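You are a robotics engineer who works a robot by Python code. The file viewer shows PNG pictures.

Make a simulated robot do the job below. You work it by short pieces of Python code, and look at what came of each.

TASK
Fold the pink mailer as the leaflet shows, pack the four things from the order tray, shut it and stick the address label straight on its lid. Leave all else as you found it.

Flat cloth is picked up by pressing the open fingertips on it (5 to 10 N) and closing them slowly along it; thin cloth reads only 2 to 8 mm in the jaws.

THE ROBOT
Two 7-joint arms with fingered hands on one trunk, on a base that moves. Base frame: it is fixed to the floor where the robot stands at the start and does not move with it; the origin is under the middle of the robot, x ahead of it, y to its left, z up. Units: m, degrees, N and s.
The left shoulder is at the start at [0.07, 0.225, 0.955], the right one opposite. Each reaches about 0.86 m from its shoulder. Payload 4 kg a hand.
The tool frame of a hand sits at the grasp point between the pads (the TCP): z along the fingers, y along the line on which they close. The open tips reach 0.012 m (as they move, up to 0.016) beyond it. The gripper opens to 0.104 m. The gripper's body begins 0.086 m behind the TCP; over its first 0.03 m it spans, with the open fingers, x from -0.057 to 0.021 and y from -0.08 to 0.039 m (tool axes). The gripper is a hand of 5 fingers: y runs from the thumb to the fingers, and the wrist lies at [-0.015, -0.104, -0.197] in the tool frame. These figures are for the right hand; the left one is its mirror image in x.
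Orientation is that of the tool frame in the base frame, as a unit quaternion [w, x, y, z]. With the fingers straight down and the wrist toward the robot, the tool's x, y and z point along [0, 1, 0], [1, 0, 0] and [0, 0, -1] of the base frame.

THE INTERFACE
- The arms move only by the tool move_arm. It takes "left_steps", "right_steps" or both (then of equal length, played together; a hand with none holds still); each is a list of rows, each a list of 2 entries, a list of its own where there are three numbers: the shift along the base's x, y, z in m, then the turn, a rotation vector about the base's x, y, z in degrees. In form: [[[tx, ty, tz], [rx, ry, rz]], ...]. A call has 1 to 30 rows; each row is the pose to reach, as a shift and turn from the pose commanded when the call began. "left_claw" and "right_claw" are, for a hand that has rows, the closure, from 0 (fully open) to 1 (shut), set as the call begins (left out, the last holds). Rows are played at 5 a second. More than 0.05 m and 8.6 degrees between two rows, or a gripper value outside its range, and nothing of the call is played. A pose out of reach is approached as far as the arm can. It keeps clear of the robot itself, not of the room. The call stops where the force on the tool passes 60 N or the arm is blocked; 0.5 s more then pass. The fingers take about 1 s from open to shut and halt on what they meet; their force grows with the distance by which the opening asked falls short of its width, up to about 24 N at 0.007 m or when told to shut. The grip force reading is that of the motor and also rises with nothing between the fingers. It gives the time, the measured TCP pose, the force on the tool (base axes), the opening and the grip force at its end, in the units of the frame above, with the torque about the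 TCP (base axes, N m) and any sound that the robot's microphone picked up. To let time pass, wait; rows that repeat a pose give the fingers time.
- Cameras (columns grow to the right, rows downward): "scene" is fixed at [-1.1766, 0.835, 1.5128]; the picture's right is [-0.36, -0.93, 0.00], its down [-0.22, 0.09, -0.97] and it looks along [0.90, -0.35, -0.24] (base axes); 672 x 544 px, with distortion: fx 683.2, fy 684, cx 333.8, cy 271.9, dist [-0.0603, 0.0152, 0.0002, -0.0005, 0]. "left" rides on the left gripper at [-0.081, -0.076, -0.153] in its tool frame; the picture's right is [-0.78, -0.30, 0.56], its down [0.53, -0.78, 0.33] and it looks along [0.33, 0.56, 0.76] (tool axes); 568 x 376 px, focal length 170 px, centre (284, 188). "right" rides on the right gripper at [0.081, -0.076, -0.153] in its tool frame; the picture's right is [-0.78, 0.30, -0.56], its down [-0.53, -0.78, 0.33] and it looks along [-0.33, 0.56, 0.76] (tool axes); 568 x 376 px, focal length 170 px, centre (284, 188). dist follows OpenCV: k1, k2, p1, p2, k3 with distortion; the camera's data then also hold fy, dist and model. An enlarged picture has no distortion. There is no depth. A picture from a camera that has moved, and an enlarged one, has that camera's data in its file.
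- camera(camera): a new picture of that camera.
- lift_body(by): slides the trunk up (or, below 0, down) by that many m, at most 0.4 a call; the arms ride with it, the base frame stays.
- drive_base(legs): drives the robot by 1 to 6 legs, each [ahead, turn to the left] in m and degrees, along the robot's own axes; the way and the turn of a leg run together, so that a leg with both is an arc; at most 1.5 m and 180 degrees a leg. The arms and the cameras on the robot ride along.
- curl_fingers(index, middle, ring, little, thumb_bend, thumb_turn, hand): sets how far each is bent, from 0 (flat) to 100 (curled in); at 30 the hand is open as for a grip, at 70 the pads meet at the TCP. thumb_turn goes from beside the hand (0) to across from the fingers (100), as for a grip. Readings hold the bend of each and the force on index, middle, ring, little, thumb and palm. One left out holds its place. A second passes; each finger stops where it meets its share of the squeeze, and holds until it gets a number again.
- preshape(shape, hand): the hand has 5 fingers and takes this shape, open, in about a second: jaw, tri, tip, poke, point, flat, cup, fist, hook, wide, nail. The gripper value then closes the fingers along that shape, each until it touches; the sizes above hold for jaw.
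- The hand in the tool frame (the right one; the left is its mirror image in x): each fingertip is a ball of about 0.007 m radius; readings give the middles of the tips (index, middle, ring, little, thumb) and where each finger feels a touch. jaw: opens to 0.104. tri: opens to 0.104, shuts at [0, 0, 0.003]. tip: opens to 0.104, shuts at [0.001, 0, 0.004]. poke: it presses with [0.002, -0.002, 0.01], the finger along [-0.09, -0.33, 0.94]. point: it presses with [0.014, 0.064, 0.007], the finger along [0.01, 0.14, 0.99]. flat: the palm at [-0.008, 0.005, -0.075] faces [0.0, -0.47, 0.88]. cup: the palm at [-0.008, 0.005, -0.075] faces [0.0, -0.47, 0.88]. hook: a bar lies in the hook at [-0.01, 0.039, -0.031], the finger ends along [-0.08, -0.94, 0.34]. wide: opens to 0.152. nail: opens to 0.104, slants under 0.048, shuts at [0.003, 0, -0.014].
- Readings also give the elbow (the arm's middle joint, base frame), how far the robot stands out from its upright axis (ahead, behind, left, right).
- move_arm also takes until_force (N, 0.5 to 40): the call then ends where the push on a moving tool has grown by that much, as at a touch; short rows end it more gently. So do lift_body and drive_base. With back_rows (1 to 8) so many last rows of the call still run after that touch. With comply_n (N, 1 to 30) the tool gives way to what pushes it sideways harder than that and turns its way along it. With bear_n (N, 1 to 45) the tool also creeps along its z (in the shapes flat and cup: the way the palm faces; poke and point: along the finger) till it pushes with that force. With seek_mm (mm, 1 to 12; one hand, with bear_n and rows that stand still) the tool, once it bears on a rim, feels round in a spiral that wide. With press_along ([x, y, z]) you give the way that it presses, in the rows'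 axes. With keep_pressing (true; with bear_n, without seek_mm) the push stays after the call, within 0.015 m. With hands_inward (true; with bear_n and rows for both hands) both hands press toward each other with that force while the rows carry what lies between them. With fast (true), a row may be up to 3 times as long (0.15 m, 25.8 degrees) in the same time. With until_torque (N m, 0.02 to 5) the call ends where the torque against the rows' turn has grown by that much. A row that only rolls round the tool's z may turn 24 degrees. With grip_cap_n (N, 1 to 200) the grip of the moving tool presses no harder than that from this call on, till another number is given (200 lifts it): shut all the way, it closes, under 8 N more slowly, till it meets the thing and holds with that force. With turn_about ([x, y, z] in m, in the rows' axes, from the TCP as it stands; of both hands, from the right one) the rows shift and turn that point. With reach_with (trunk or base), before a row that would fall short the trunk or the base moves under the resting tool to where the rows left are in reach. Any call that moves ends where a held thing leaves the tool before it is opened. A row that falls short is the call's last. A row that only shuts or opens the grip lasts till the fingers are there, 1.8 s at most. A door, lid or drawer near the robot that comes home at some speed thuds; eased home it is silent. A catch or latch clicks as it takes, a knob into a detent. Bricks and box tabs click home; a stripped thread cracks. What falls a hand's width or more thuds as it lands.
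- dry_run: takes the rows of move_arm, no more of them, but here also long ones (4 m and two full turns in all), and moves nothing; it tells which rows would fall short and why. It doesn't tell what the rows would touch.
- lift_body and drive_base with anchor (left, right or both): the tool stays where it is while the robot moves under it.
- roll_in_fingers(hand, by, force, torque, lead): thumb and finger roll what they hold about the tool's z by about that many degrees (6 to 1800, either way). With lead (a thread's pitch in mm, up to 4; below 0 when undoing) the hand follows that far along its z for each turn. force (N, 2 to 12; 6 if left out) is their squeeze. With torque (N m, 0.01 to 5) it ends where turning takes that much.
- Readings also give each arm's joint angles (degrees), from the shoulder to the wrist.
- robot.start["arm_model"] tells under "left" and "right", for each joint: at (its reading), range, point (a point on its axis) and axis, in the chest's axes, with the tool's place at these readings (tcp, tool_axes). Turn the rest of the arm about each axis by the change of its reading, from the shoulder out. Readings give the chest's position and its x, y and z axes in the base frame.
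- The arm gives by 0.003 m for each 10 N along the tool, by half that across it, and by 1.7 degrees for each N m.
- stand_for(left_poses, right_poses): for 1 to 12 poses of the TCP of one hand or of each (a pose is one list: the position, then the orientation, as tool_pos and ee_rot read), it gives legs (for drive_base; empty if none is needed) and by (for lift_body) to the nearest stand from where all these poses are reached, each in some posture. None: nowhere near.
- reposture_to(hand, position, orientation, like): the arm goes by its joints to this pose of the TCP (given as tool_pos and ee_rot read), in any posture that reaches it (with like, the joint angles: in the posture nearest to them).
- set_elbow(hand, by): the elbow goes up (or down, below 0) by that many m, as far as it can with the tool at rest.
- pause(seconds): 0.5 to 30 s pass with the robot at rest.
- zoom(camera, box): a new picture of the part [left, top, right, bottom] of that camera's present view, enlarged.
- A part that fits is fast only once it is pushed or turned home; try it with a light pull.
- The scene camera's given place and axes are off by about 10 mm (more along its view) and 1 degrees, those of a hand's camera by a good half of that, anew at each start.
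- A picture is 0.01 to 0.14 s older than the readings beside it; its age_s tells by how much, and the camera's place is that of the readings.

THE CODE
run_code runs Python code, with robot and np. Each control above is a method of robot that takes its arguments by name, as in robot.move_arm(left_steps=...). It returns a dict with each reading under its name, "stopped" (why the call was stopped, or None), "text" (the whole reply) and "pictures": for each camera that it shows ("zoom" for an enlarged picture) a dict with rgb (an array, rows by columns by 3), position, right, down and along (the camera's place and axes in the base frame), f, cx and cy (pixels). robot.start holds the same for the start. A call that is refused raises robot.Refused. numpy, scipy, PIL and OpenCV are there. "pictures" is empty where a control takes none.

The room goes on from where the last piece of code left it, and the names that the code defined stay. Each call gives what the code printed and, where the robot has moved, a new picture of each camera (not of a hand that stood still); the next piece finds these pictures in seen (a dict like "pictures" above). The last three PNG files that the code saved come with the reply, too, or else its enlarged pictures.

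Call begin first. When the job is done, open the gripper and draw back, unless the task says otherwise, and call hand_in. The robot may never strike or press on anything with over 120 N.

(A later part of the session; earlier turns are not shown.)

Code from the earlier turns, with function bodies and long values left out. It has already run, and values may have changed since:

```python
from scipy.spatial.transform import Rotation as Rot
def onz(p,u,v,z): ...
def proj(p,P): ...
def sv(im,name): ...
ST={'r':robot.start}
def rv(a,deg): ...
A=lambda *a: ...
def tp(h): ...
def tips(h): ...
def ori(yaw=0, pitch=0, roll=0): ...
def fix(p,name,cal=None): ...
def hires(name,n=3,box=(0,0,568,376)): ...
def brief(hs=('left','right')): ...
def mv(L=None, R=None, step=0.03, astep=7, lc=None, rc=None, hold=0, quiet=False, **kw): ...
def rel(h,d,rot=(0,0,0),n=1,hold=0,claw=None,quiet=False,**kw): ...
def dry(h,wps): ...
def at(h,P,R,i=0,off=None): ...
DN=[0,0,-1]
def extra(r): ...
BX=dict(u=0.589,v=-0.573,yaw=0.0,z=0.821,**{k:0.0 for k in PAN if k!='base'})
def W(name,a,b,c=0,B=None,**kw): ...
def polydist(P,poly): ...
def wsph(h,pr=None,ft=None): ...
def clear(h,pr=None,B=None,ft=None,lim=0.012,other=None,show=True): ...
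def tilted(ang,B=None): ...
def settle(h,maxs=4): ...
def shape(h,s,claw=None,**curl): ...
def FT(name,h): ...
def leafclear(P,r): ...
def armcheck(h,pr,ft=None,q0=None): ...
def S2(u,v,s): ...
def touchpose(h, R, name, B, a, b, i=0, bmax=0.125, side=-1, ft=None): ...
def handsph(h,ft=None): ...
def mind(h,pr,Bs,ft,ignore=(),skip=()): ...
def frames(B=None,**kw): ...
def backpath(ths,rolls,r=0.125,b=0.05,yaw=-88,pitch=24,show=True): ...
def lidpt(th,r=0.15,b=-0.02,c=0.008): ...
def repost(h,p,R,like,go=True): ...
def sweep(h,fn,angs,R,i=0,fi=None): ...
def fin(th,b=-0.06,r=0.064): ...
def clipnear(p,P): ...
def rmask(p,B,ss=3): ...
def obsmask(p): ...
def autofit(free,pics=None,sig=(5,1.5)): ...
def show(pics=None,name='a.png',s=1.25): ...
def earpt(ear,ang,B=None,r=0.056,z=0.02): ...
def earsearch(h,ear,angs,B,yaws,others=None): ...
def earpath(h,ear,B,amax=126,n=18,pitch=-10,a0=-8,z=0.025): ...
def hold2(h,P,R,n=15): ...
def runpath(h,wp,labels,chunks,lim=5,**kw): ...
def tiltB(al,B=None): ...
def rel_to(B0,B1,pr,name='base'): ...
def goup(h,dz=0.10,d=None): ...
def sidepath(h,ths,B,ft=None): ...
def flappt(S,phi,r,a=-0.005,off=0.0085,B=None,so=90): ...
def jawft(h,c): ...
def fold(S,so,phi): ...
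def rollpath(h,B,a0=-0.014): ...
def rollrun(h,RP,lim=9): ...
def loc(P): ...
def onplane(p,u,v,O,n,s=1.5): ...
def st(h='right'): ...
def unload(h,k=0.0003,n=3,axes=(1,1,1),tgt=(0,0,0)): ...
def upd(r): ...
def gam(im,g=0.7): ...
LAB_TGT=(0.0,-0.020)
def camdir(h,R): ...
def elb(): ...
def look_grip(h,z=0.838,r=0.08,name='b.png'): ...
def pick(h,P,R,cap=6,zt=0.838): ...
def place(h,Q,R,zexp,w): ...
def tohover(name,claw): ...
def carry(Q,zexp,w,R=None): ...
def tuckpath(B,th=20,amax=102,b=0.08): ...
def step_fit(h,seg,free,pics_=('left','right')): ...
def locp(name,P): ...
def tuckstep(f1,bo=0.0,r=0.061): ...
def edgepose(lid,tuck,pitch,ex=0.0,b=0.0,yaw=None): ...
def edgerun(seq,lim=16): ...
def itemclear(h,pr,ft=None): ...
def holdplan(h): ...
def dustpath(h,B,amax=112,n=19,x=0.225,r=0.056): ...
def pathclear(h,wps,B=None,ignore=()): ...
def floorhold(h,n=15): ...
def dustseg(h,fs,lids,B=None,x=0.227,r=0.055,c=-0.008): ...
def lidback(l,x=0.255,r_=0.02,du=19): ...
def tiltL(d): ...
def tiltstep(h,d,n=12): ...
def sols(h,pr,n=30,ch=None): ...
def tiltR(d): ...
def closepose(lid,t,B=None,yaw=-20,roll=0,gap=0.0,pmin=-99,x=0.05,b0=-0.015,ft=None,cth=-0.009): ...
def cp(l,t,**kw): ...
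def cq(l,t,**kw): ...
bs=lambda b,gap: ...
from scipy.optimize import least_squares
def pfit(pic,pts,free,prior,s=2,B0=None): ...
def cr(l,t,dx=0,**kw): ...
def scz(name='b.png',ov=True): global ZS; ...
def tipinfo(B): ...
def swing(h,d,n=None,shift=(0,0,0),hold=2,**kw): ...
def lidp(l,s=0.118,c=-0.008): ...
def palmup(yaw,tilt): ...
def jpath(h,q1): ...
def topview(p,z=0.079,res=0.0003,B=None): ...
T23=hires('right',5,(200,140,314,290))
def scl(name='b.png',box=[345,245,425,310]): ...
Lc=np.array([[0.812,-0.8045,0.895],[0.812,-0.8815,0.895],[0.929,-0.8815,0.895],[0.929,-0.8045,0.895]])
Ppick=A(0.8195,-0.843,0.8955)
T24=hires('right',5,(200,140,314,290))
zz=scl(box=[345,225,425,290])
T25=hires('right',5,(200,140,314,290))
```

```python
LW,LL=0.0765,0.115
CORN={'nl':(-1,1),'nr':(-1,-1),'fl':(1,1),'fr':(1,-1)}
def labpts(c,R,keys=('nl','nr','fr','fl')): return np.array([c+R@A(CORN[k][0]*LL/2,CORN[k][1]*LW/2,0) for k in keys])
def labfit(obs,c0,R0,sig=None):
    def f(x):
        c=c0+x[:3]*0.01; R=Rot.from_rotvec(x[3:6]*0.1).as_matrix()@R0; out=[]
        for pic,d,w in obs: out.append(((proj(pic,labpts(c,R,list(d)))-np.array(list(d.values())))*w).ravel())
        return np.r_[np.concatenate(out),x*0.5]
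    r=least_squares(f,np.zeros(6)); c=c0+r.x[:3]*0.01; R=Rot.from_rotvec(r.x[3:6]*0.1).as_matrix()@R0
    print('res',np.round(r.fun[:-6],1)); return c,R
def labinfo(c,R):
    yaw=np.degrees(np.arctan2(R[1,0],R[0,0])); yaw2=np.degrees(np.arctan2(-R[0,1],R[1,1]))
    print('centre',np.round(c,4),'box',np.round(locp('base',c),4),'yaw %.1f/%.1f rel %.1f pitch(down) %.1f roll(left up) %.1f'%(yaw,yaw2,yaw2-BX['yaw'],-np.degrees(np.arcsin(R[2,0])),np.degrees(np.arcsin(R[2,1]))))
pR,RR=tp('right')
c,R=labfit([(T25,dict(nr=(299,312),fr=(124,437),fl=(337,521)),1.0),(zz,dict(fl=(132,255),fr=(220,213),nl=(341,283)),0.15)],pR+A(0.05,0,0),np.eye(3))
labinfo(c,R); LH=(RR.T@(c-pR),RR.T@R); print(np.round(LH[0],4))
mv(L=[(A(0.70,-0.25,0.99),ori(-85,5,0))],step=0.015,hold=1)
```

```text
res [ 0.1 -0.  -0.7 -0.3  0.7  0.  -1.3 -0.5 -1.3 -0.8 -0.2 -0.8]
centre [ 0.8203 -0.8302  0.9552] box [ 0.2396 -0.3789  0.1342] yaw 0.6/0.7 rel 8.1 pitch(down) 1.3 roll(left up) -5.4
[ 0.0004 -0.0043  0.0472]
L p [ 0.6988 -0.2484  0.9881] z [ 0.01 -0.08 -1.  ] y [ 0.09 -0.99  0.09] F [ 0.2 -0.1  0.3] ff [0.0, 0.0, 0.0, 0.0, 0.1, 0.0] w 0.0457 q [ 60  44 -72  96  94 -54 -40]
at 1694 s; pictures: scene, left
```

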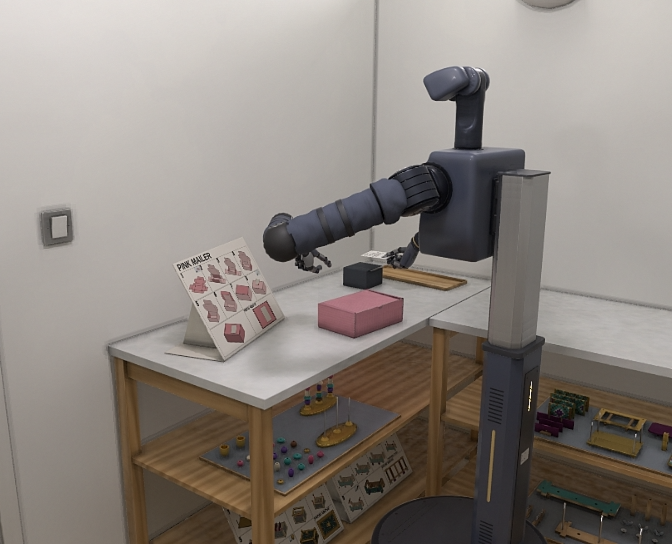

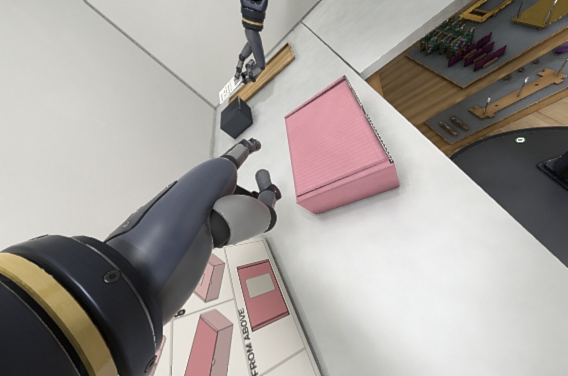

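```python
ftt=np.array(ST['r']['right_fingertips'])
def labpose(phi,hgt=0.0,da=0,db=0,dyaw=0):
    Rl=rv([0,0,1],BX['yaw']+dyaw)@rv([0,1,0],phi); far=W('base',LAB_TGT[0]+LL/2+da,LAB_TGT[1]+db,0.0803+hgt)
    c=far-Rl@A(LL/2,0,0); R=Rl@LH[1].T; return (c-R@LH[0],R)
BX.update(lid=89.8,back=91.5)
for phi in (16,19,21,24): 
    pr=labpose(phi); print(phi,np.round(locp('base',pr[0]),3),end=' '); clear('right',pr,None,ftt,lim=0.015)
path=[(A(0.70,-0.75,0.975),palmup(-2,10)),(A(0.62,-0.58,0.985),palmup(-6,16)),labpose(21,0.04),labpose(21,0.012)]
pathclear('right',path); r=dry('right',path+[labpose(21,0),(labpose(21,0)[0]+A(-0.04,0,0),labpose(21,0)[1])])
if 'every row' in r['text']:
    mv(R=path[:3],step=0.012,astep=3,hold=2); elb()
    mv(L=[(A(0.69,-0.31,0.99),ori(-88,5,0))],step=0.012,hold=2)
    T26=hires('left',3,(190,0,568,250)); sv(T26['rgb'],'a.png')
    T27=hires('right',5,(200,140,314,290)); sv(T27['rgb'],'c.png'); zz=scl(box=[315,255,425,344])
```

```text
16 [-0.044 -0.019  0.108] r front/middle:8 lid/middle:9 tuck/middle:9 lid/middle_tip:10
19 [-0.042 -0.019  0.113] r front/middle:14
21 [-0.041 -0.019  0.117] r 
24 [-0.039 -0.019  0.122] r 
r path clearance 0.0309 ('front', 'middle') at 41 / 42 leaf 0.319
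every row is in reach
right fingertips at the last pose, as now bent (base frame): [[0.702, -0.073, 0.932], [0.693, -0.058, 0.932], [0.634, -0.069, 0.971], [0.626, -0.06, 0.975], [0.701, -0.065, 0.942]]
R p [ 0.5863 -0.4366  0.979 ] z [ 0.9  -0.12 -0.41] y [-0.4   0.15 -0.91] F [ 0.2  0.3 -0.1] ff [4.0, 3.5, 0.1, 0.0, 7.5, 0.0] w 0.0 q [ 60  34 -97 133  27 -93 -73]
elbows [array([0.504, 0.114, 1.193]), array([ 0.467, -0.725,  1.168])] chest z 1.3111
L p [ 0.6925 -0.309   0.9924] z [ 0.   -0.09 -1.  ] y [ 0.03 -1.    0.09] F [-0.5 -0.8 -0.9] ff [0.1, 0.0, 0.0, 0.0, 0.0, 0.0] w 0.0457 q [ 61  35 -73  94  90 -55 -37]
at 1704 s; pictures: scene, right, left, a.png, c.png, b.png
```

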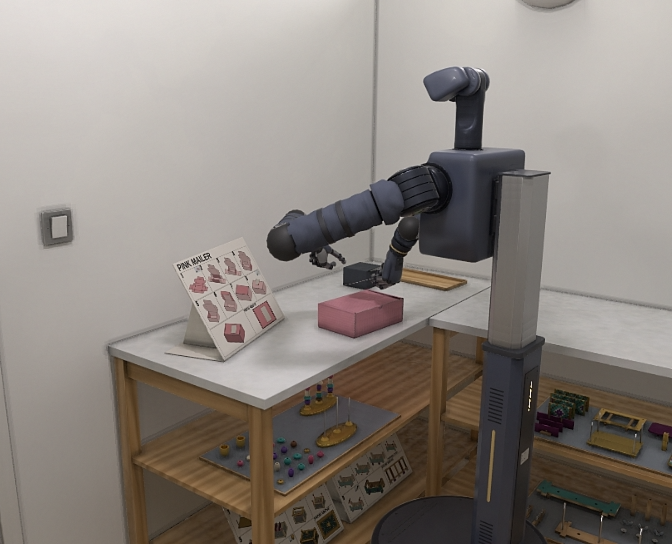

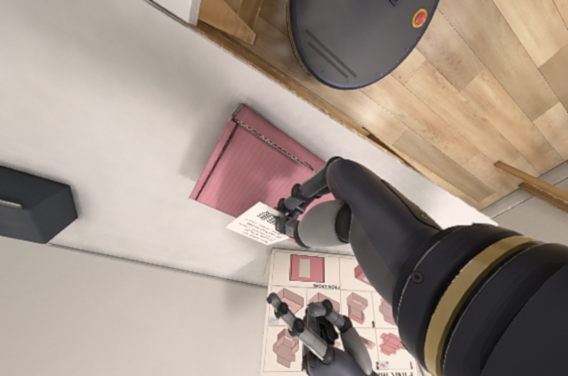

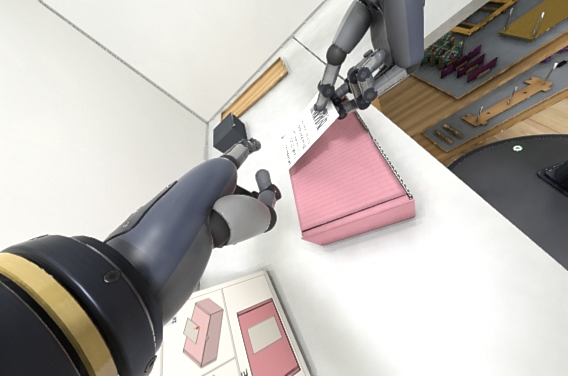

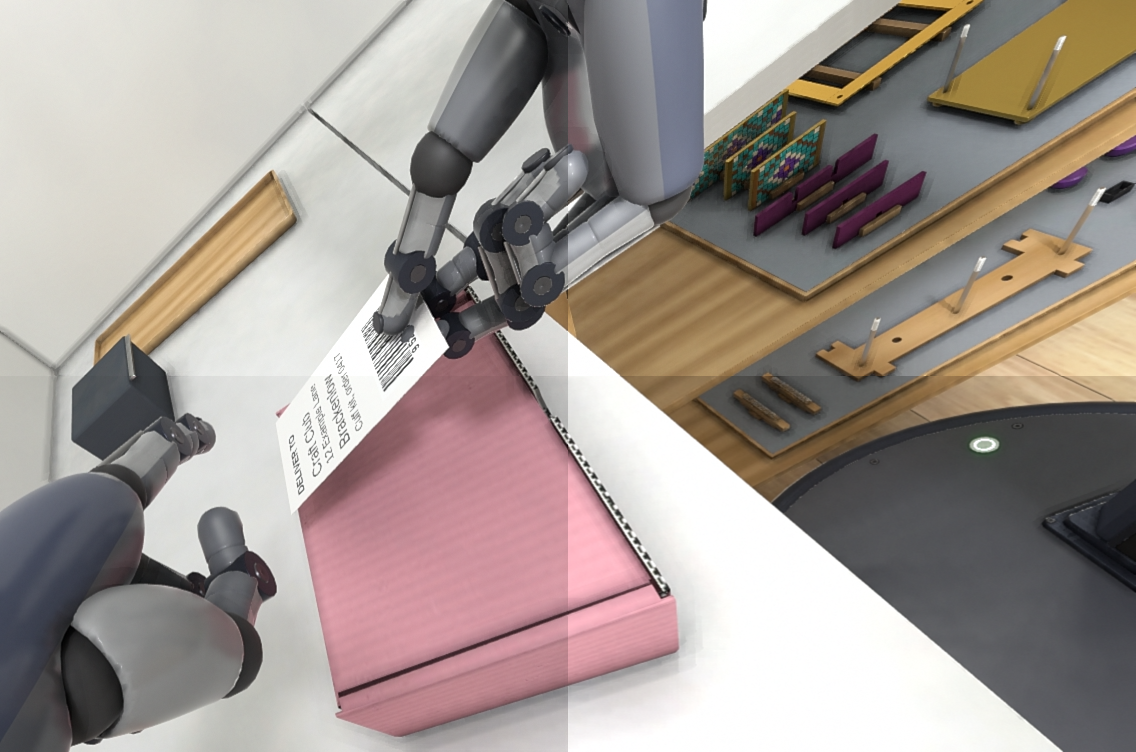

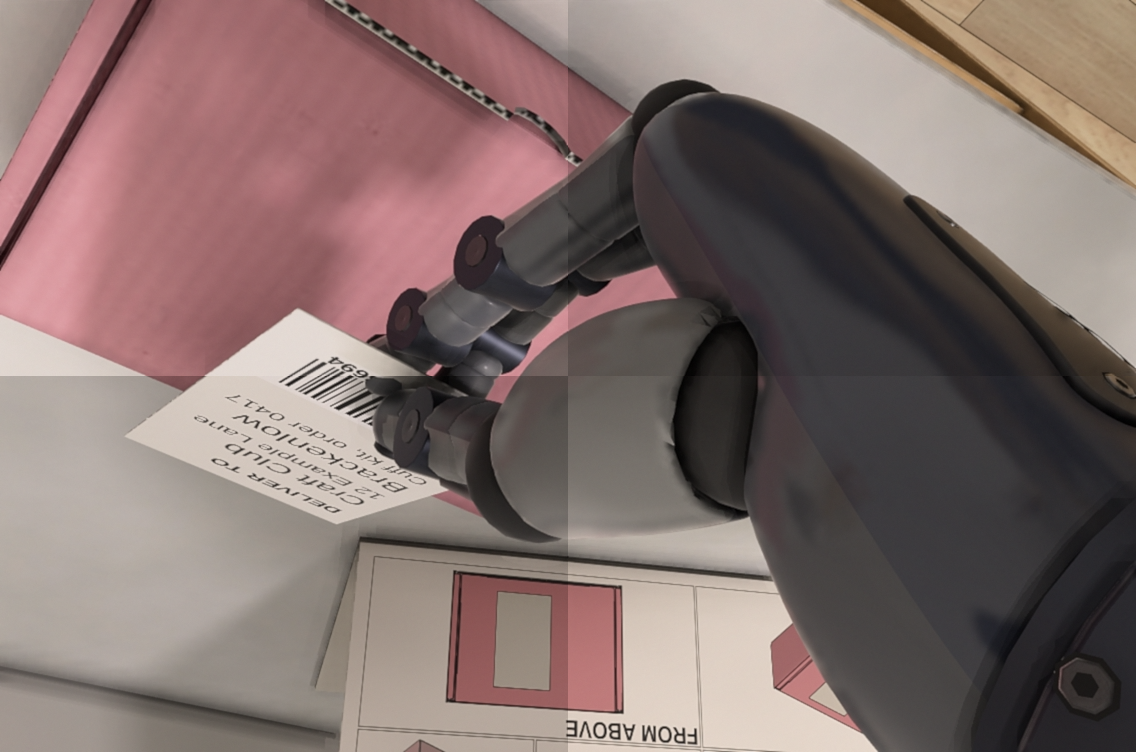

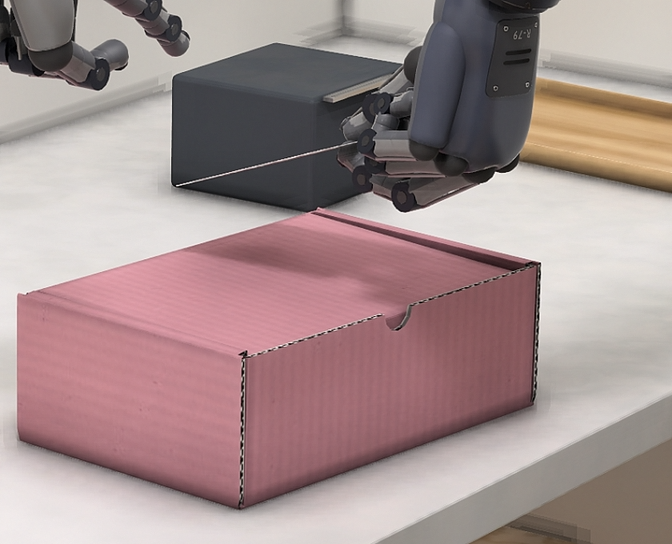

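```python
pR,RR=tp('right')
c,R=labfit([(T27,dict(nr=(296,309),fr=(125,436),fl=(336,524)),0.6),(T26,dict(nl=(446,343),fl=(292,513),fr=(276,420)),0.6),(zz,dict(fl=(177,186)),0.2)],pR+RR@LH[0],RR@LH[1])
labinfo(c,R); print(np.round([locp('base',p) for p in labpts(c,R)],4))
LH=(RR.T@(c-pR),RR.T@R); print(np.round(LH[0],4))
mv(R=[labpose(18,0.008)],step=0.005,astep=2,hold=3)
mv(L=[(A(0.70,-0.33,0.965),ori(-90,5,0))],step=0.008,hold=2); clear('left',other=wsph('right'))
T26=hires('left',4,(230,80,514,268)); sv(T26['rgb'],'a.png')
T27=hires('right',5,(170,90,397,300)); sv(T27['rgb'],'c.png'); zz=scl(box=[315,255,425,344])
```

```text
res [ 0.4  0.1 -0.6 -0.5  0.5 -0.7  0.4 -0.7 -1.3  0.  -1.2  1.1 -0.8 -0.6]
centre [ 0.6317 -0.4436  0.9632] box [ 0.0027 -0.0198  0.1422] yaw -7.1/-7.6 rel -0.2 pitch(down) 21.1 roll(left up) 1.4
[[-0.0508  0.0181  0.1638]
 [-0.0511 -0.0583  0.1619]
 [ 0.0562 -0.0578  0.1206]
 [ 0.0566  0.0187  0.1225]]
[ 0.0007 -0.0046  0.0483]
R p [ 0.5861 -0.4378  0.9397] z [ 0.92 -0.13 -0.37] y [-0.36  0.12 -0.93] F [-0.6  0.2  0.4] ff [3.9, 3.7, 0.0, 0.1, 7.7, 0.0] w 0.0 q [  56   33 -102  128   18  -91  -72]
L p [ 0.7006 -0.3308  0.9638] z [-0.   -0.09 -1.  ] y [ 0.   -1.    0.09] F [-0.4 -0.3 -1.7] ff [0.0, 0.1, 0.1, 0.1, 0.0, 0.0] w 0.0457 q [ 60  30 -75  87  91 -53 -41]
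l other/index_tip/thumb_tip:97
at 1708 s; pictures: scene, right, left, a.png, c.png, b.png
```

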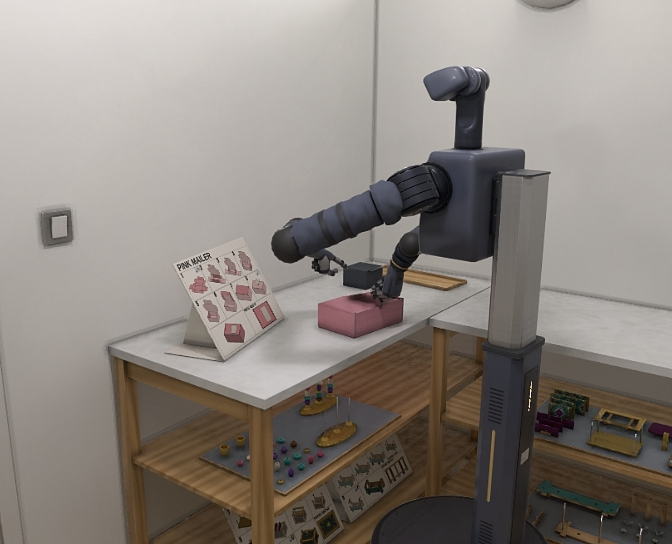

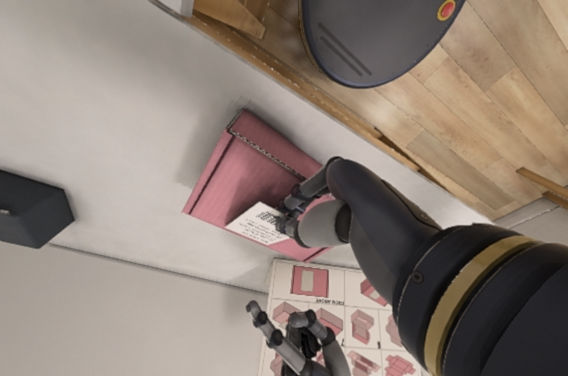

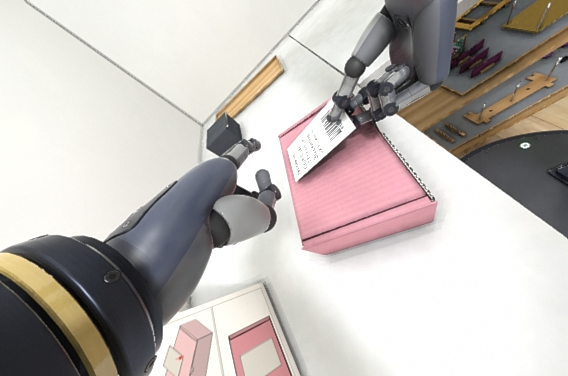

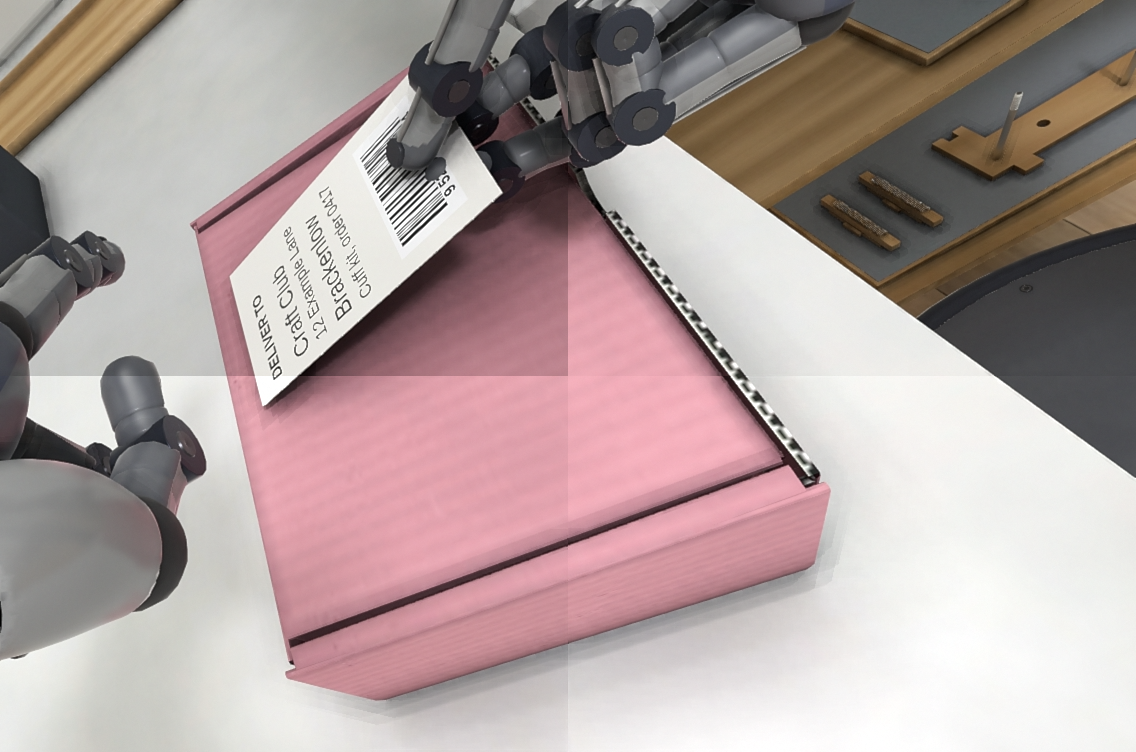

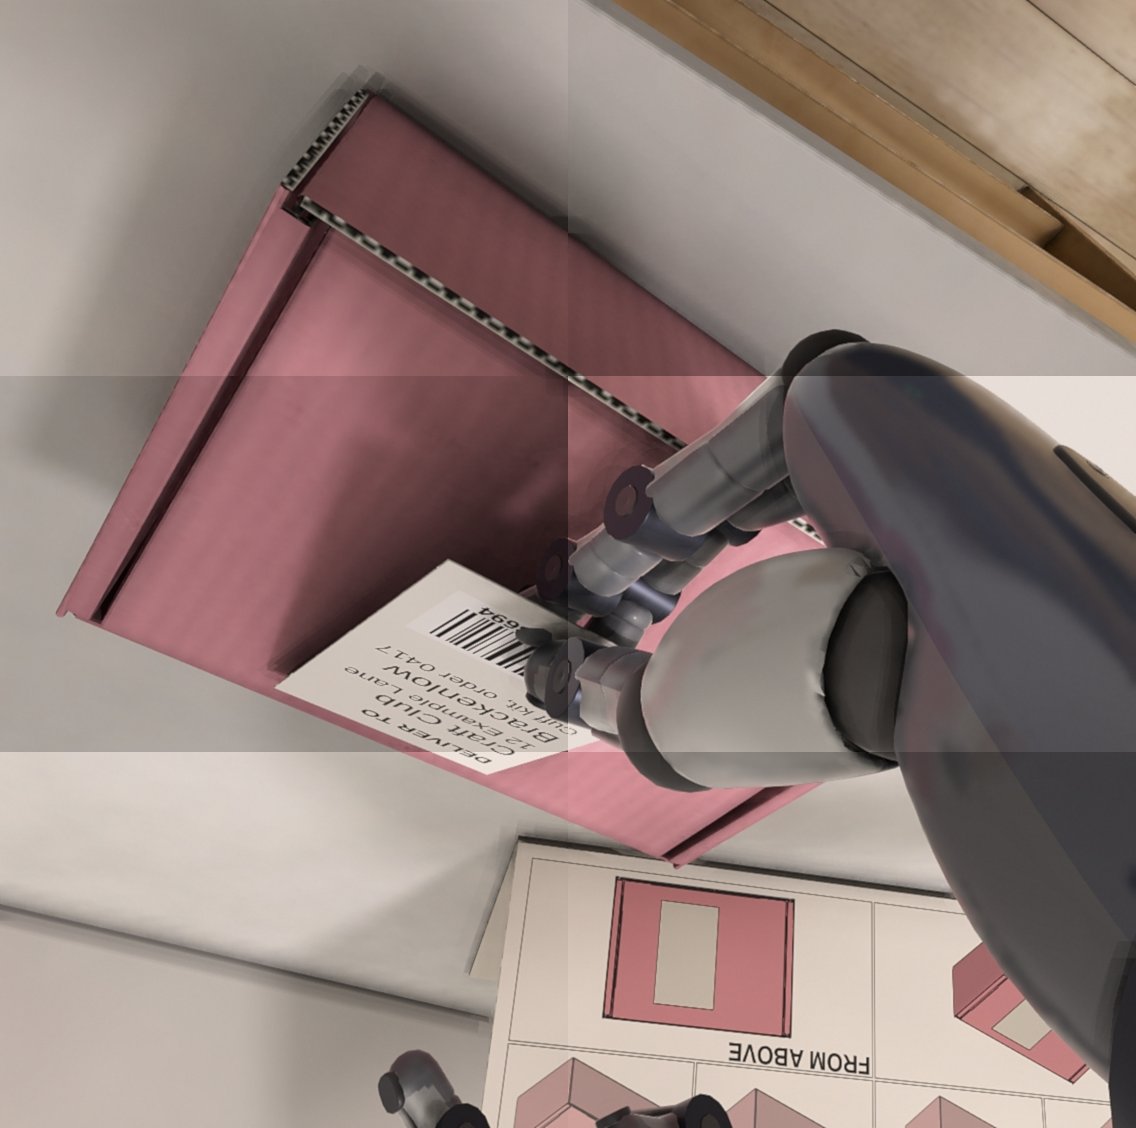

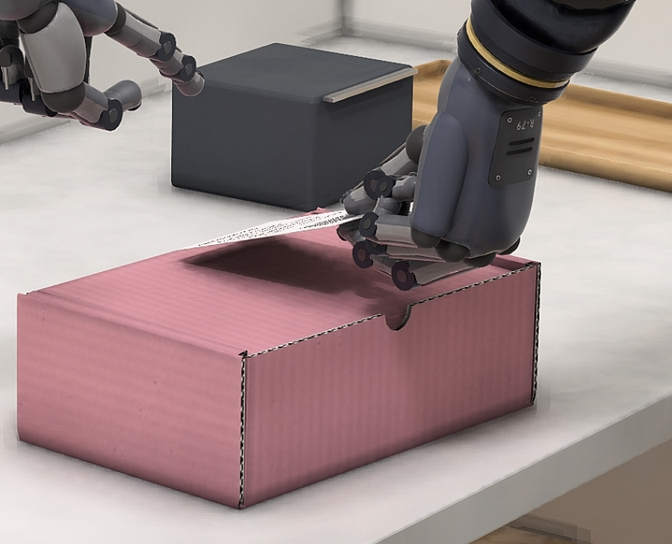

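```python
pR,RR=tp('right')
c,R=labfit([(T27,dict(nr=(447,559),fr=(275,686),fl=(487,774)),0.6),(T26,dict(nl=(502,194),fl=(264,406),fr=(230,276)),0.5),(zz,dict(fl=(183,251)),0.2)],pR+RR@LH[0],RR@LH[1])
labinfo(c,R); print(np.round([locp('base',p) for p in labpts(c,R)],4))
LH=(RR.T@(c-pR),RR.T@R)
print('back edge L',np.round([locp('base',onz(T26,q,0.9013)) for q in [(198,232),(290,640)]],4),'R',np.round([locp('base',onz(T27,q,0.9013)) for q in [(104,623),(665,857)]],4))
tg=labpose(17,0.0); print(np.round(tg[0]-pR,4)); clear('right',tg,None,ftt,lim=0.015)
```

```text
res [ 0.3  0.1 -0.8 -0.1 -0.6 -0.3  0.9 -1.  -0.4  1.1  0.2  0.8 -2.2 -0.5]
centre [ 0.6318 -0.4441  0.925 ] box [ 0.003  -0.0203  0.104 ] yaw -7.6/-7.5 rel -0.1 pitch(down) 18.1 roll(left up) -0.3
[[-0.0516  0.0182  0.1216]
 [-0.0518 -0.0583  0.122 ]
 [ 0.0575 -0.0587  0.0864]
 [ 0.0577  0.0178  0.086 ]]
Traceback (most recent call last):
  File "code253", line 5, in <module>
    print('back edge L',np.round([locp('base',onz(T26,q,0.9013)) for q in [(198,232),(290,640)]],4),'R',np.round([locp('base',onz(T27,q,0.9013)) for q in [(104,623),(665,857)]],4))
                                              ~~~^^^^^^^^^^^^^^
TypeError: onz() missing 1 required positional argument: 'z'
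at 1708 s; pictures: none, as the robot has not moved
```

```python
print('back edge L',np.round([locp('base',onz(T26,*q,0.9013)) for q in [(198,232),(290,640)]],4),'R',np.round([locp('base',onz(T27,*q,0.9013)) for q in [(104,623),(665,857)]],4))
tg=labpose(17,0.0); print(np.round(tg[0]-pR,4)); clear('right',tg,None,ftt,lim=0.015)
mv(R=[labpose(17,0.001)],step=0.0015,astep=0.5,hold=3)
T26=hires('left',4,(230,80,514,268)); sv(T26['rgb'],'a.png')
T27=hires('right',5,(200,170,314,245)); sv(T27['rgb'],'c.png'); zz=scl(box=[335,275,405,331])
```

```text
back edge L [[ 0.072  -0.11    0.0803]
 [ 0.0717  0.107   0.0803]] R [[ 0.0694 -0.1089  0.0803]
 [ 0.0706  0.108   0.0803]]
[-0.0007  0.0002 -0.0078]
r front/middle:11 lid/middle:12 tuck/middle:12 lid/middle_tip:13
R p [ 0.5839 -0.4386  0.9323] z [ 0.93 -0.13 -0.36] y [-0.34  0.12 -0.93] F [0.1 0.  0.4] ff [3.9, 3.8, 0.0, 0.0, 7.6, 0.1] w 0.0 q [  55   33 -104  128   15  -90  -72]
at 1710 s; pictures: scene, right, a.png, c.png, b.png
```

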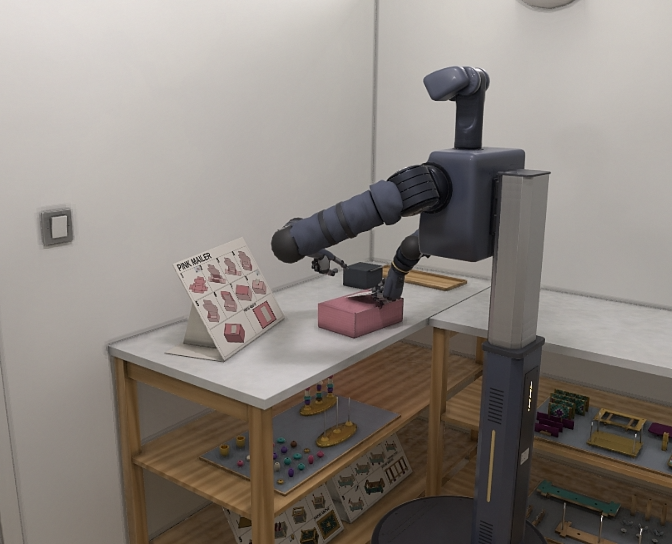

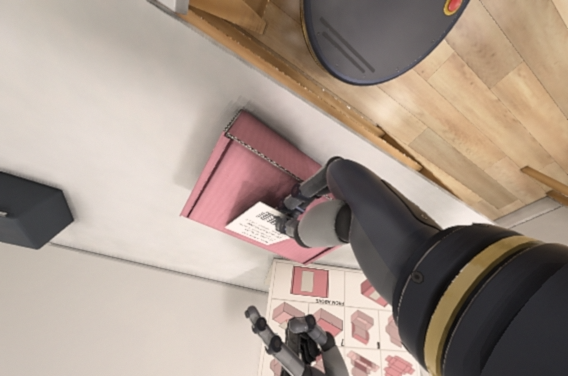

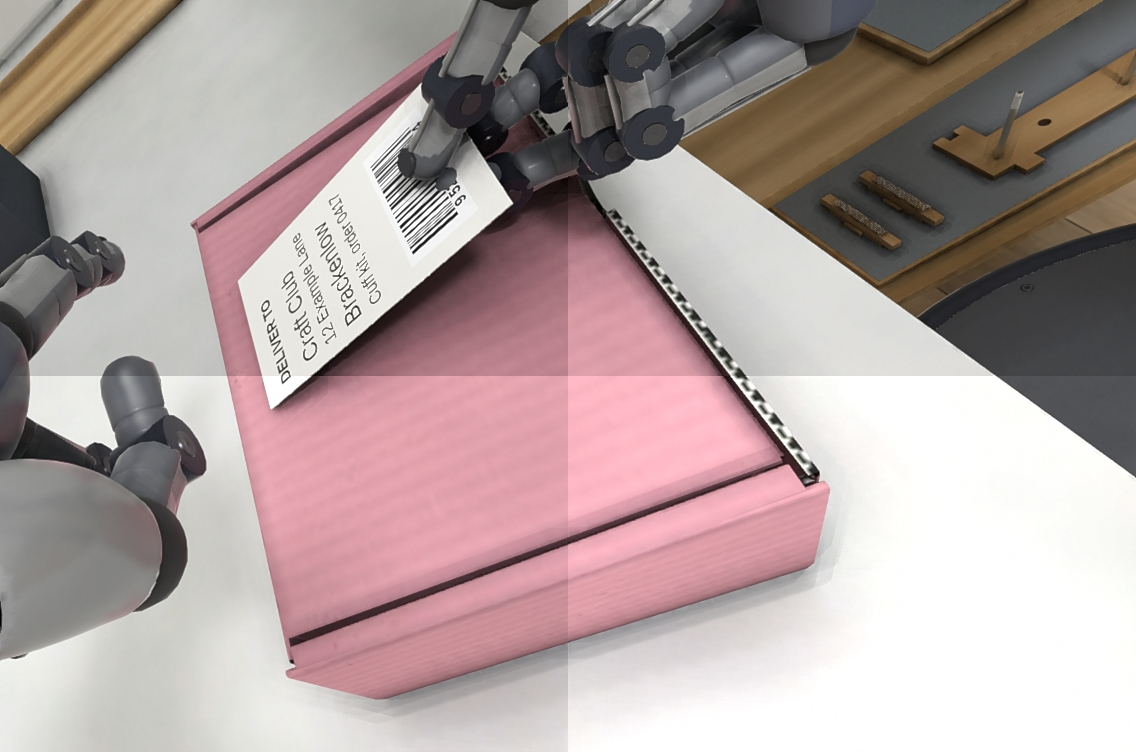

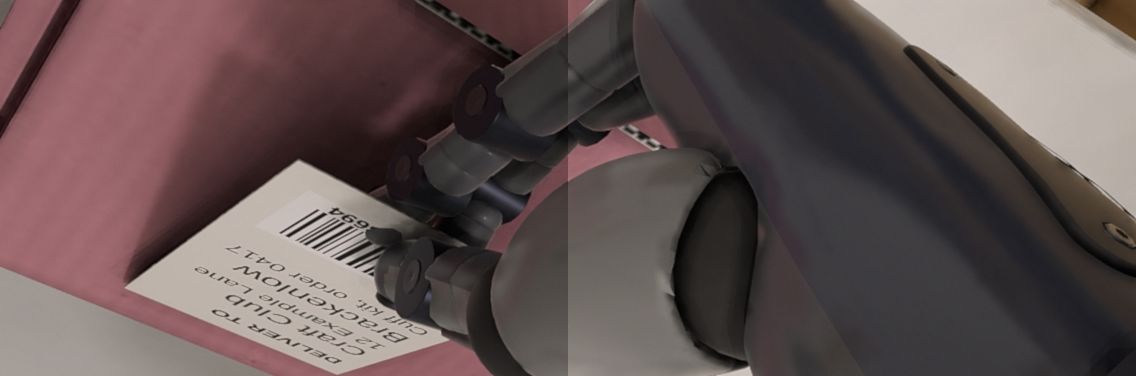

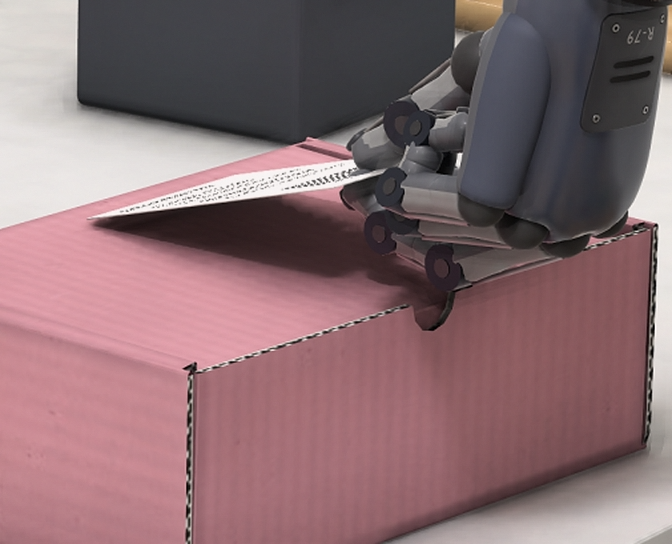

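```python
rel('right',[0,0,-0.0028],n=3,hold=2)
ftl=np.array(ST['r']['left_fingertips']); print(ftl.round(3).tolist())
Rpr=ori(-90+BX['yaw'],-6,0)
def lp(a,b,z): return at('left',W('base',a,b,z),Rpr,off=ftl[0])
phi=np.radians(16.5); s_=0.011
P_=(0.056-s_*np.cos(phi)+0.007*np.sin(phi),-0.02,0.0795+s_*np.sin(phi)+0.007*np.cos(phi)); print(P_)
OR=wsph('right'); clear('left',lp(*P_),None,ftl,lim=0.03,other=OR); clear('left',lp(-0.04,-0.02,0.085),None,ftl,lim=0.03)
ap=[lp(P_[0]+0.004,-0.015,P_[2]+0.03),lp(P_[0],-0.02,P_[2]+0.008)]
r=dry('left',ap)
mv(L=ap,step=0.008,astep=4,hold=3); print(locp('base',tips('left')[0]))
zz=scl(box=[325,268,405,331]); T26=hires('left',4,(230,80,372,268)); sv(T26['rgb'],'a.png')
```

```text
R p [ 0.5836 -0.4375  0.9305] z [ 0.93 -0.13 -0.35] y [-0.34  0.12 -0.93] F [-0.5  0.3  0.4] ff [3.9, 3.6, 0.0, 0.0, 7.5, 0.0] w 0.0 q [  55   33 -104  127   15  -90  -71]
[[-0.012, 0.096, -0.024], [0.011, -0.007, -0.058], [0.025, -0.01, -0.062], [0.037, -0.01, -0.067], [-0.014, 0.036, -0.036]]
(np.float64(0.047441090329377336), -0.02, np.float64(0.08933590693582051))
l lid/index_tip:3 lid/thumb:19 lid/middle:19 lid/index:19 back/middle:20 back/index_tip:20 lid/thumb_tip:20 back/ring:25 lid/ring:25 back/middle_tip:28 lid/middle_tip:28 back/thumb:29 back/index:29 back/thumb_tip:30 other/index/thumb_tip:75
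l lid/index_tip:1 lid/thumb:17 lid/middle:17 lid/thumb_tip:17 lid/index:17 lid/ring:20 lid/middle_tip:26 lid/little:28 tuck/index_tip:28
every row is in reach
left fingertips at the last pose, as now bent (base frame): [[0.811, -0.007, 0.918], [0.787, 0.092, 0.963], [0.8, 0.101, 0.967], [0.811, 0.106, 0.972], [0.783, 0.045, 0.936]]
L p [ 0.6992 -0.3519  0.9032] z [ 0.02  0.1  -0.99] y [-0.13 -0.99 -0.1 ] F [ 0.1 -0.2 -0.5] ff [0.0, 0.0, 0.0, 0.0, 0.0, 0.0] w 0.0457 q [ 61  19 -81  75  85 -58 -45]
[ 0.0456 -0.0182  0.096 ]
at 1713 s; pictures: scene, left, b.png, a.png
```

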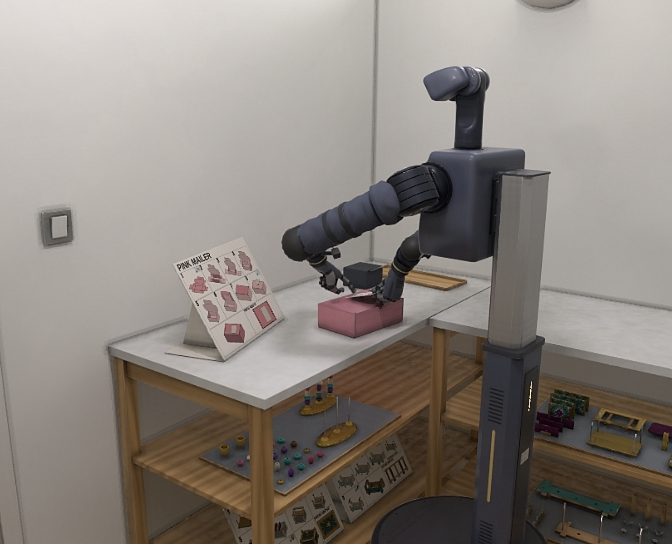

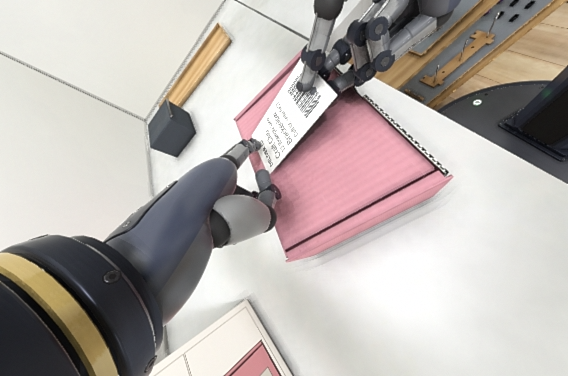

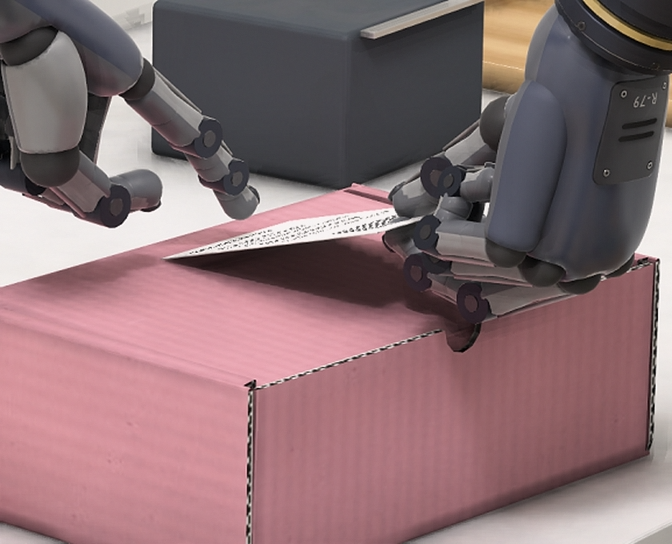

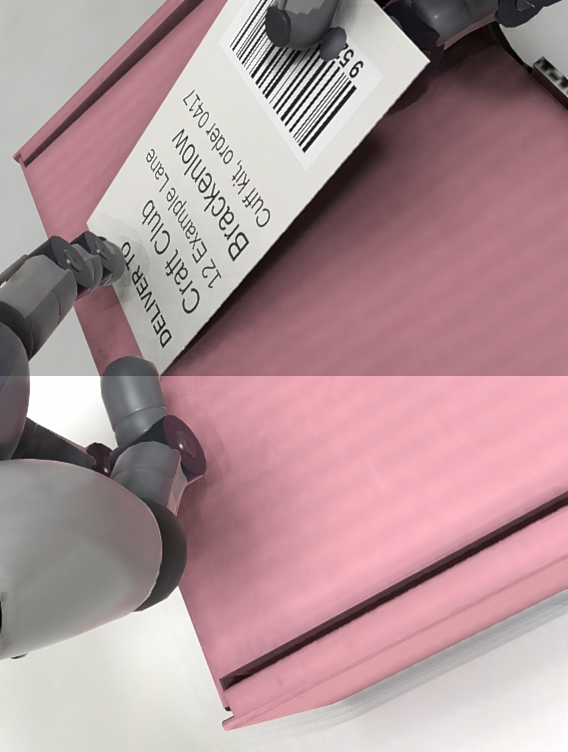

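```python
for k in range(12):
    r=rel('left',[0,0,-0.001],hold=1,quiet=True); ff=r['left_finger forces']
    if max(ff)>0.8: break
print(k,ff,r['right_finger forces'],np.round(locp('base',tips('left')[0]),4))
r=rel('left',[0,0,0],hold=5,bear_n=2.5,press_along=DN,keep_pressing=True); print(r['right_finger forces'],np.round(locp('base',tips('left')[0]),4))
zz=scl(box=[325,268,405,331]); T26=hires('left',4,(230,80,372,268)); sv(T26['rgb'],'a.png')
```

```text
10 [0.9, 0.0, 0.0, 0.0, 0.0, 0.1] [3.9, 3.7, 0.1, 0.1, 7.6, 0.0] [ 0.0483 -0.0209  0.0887]
L p [ 0.6999 -0.3537  0.8925] z [ 0.01  0.09 -1.  ] y [-0.12 -0.99 -0.09] F [ 2.1 -0.6  3.6] ff [4.1, 0.0, 0.0, 0.0, 0.0, 0.0] w 0.0461 q [ 60  19 -81  74  85 -57 -47]
[4.2, 3.9, 0.1, 0.1, 7.7, 0.0] [ 0.0457 -0.0201  0.0873]
at 1722 s; pictures: scene, left, b.png, a.png
```

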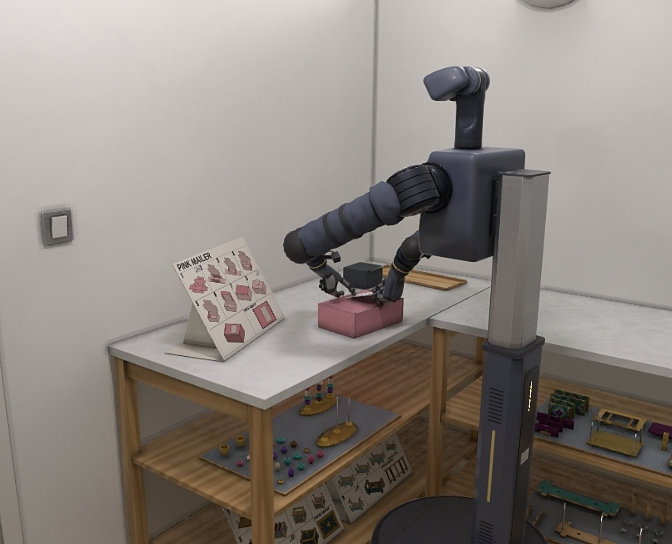

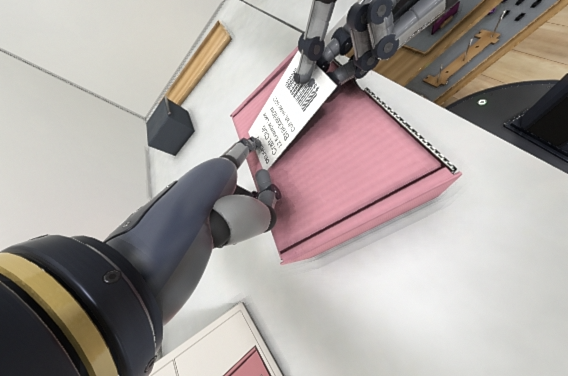

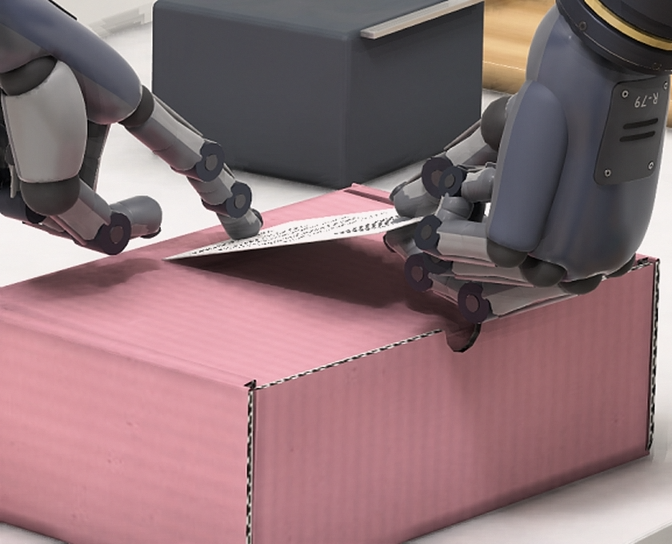

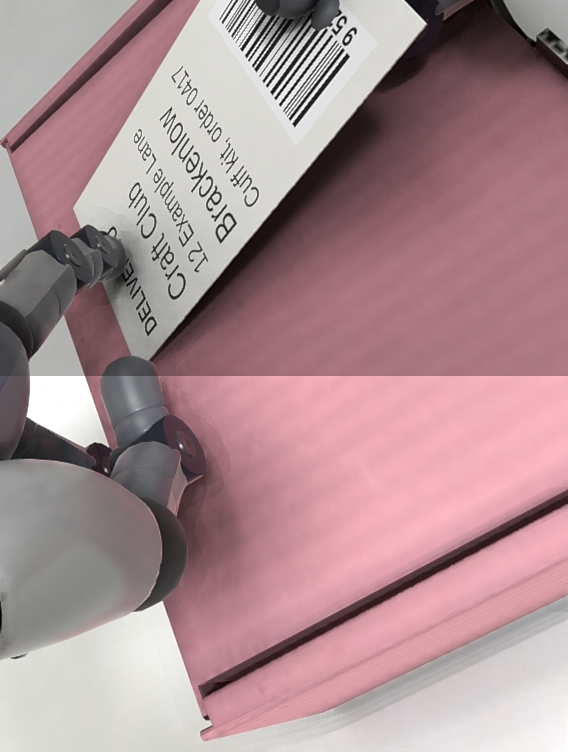

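```python
r=upd(robot.curl_fingers(hand='right',thumb_bend=55)); extra(r); print(r['right_finger forces'],r['left_finger forces'],np.array(r['right_fingertips']).round(4).tolist())
za=scl('a.png',box=[325,268,405,331])
aax=rv([0,0,1],BX['yaw'])@A(1,0,0)
rel('right',-aax*0.012,n=10,hold=1); zb=scl('b.png',box=[325,268,405,331])
T26=hires('left',4,(230,80,372,268)); sv(T26['rgb'],'c.png')
```

```text
[0.4, 0.0, 0.1, 0.0, 0.1, 0.0] [4.2, 0.1, 0.1, 0.0, 0.0, 0.1] [[0.0085, 0.0022, 0.0036], [-0.0097, 0.0065, 0.0042], [-0.0246, -0.0045, -0.0655], [-0.0361, -0.0057, -0.0698], [-0.0008, -0.022, 0.0051]]
R p [ 0.5715 -0.4347  0.9296] z [ 0.93 -0.13 -0.35] y [-0.34  0.12 -0.93] F [ 0.4  0.3 -1. ] ff [0.0, 0.0, 0.1, 0.0, 0.1, 0.1] w 0.0181 q [  54   33 -104  128   14  -92  -70]
at 1726 s; pictures: scene, right, a.png, b.png, c.png
```

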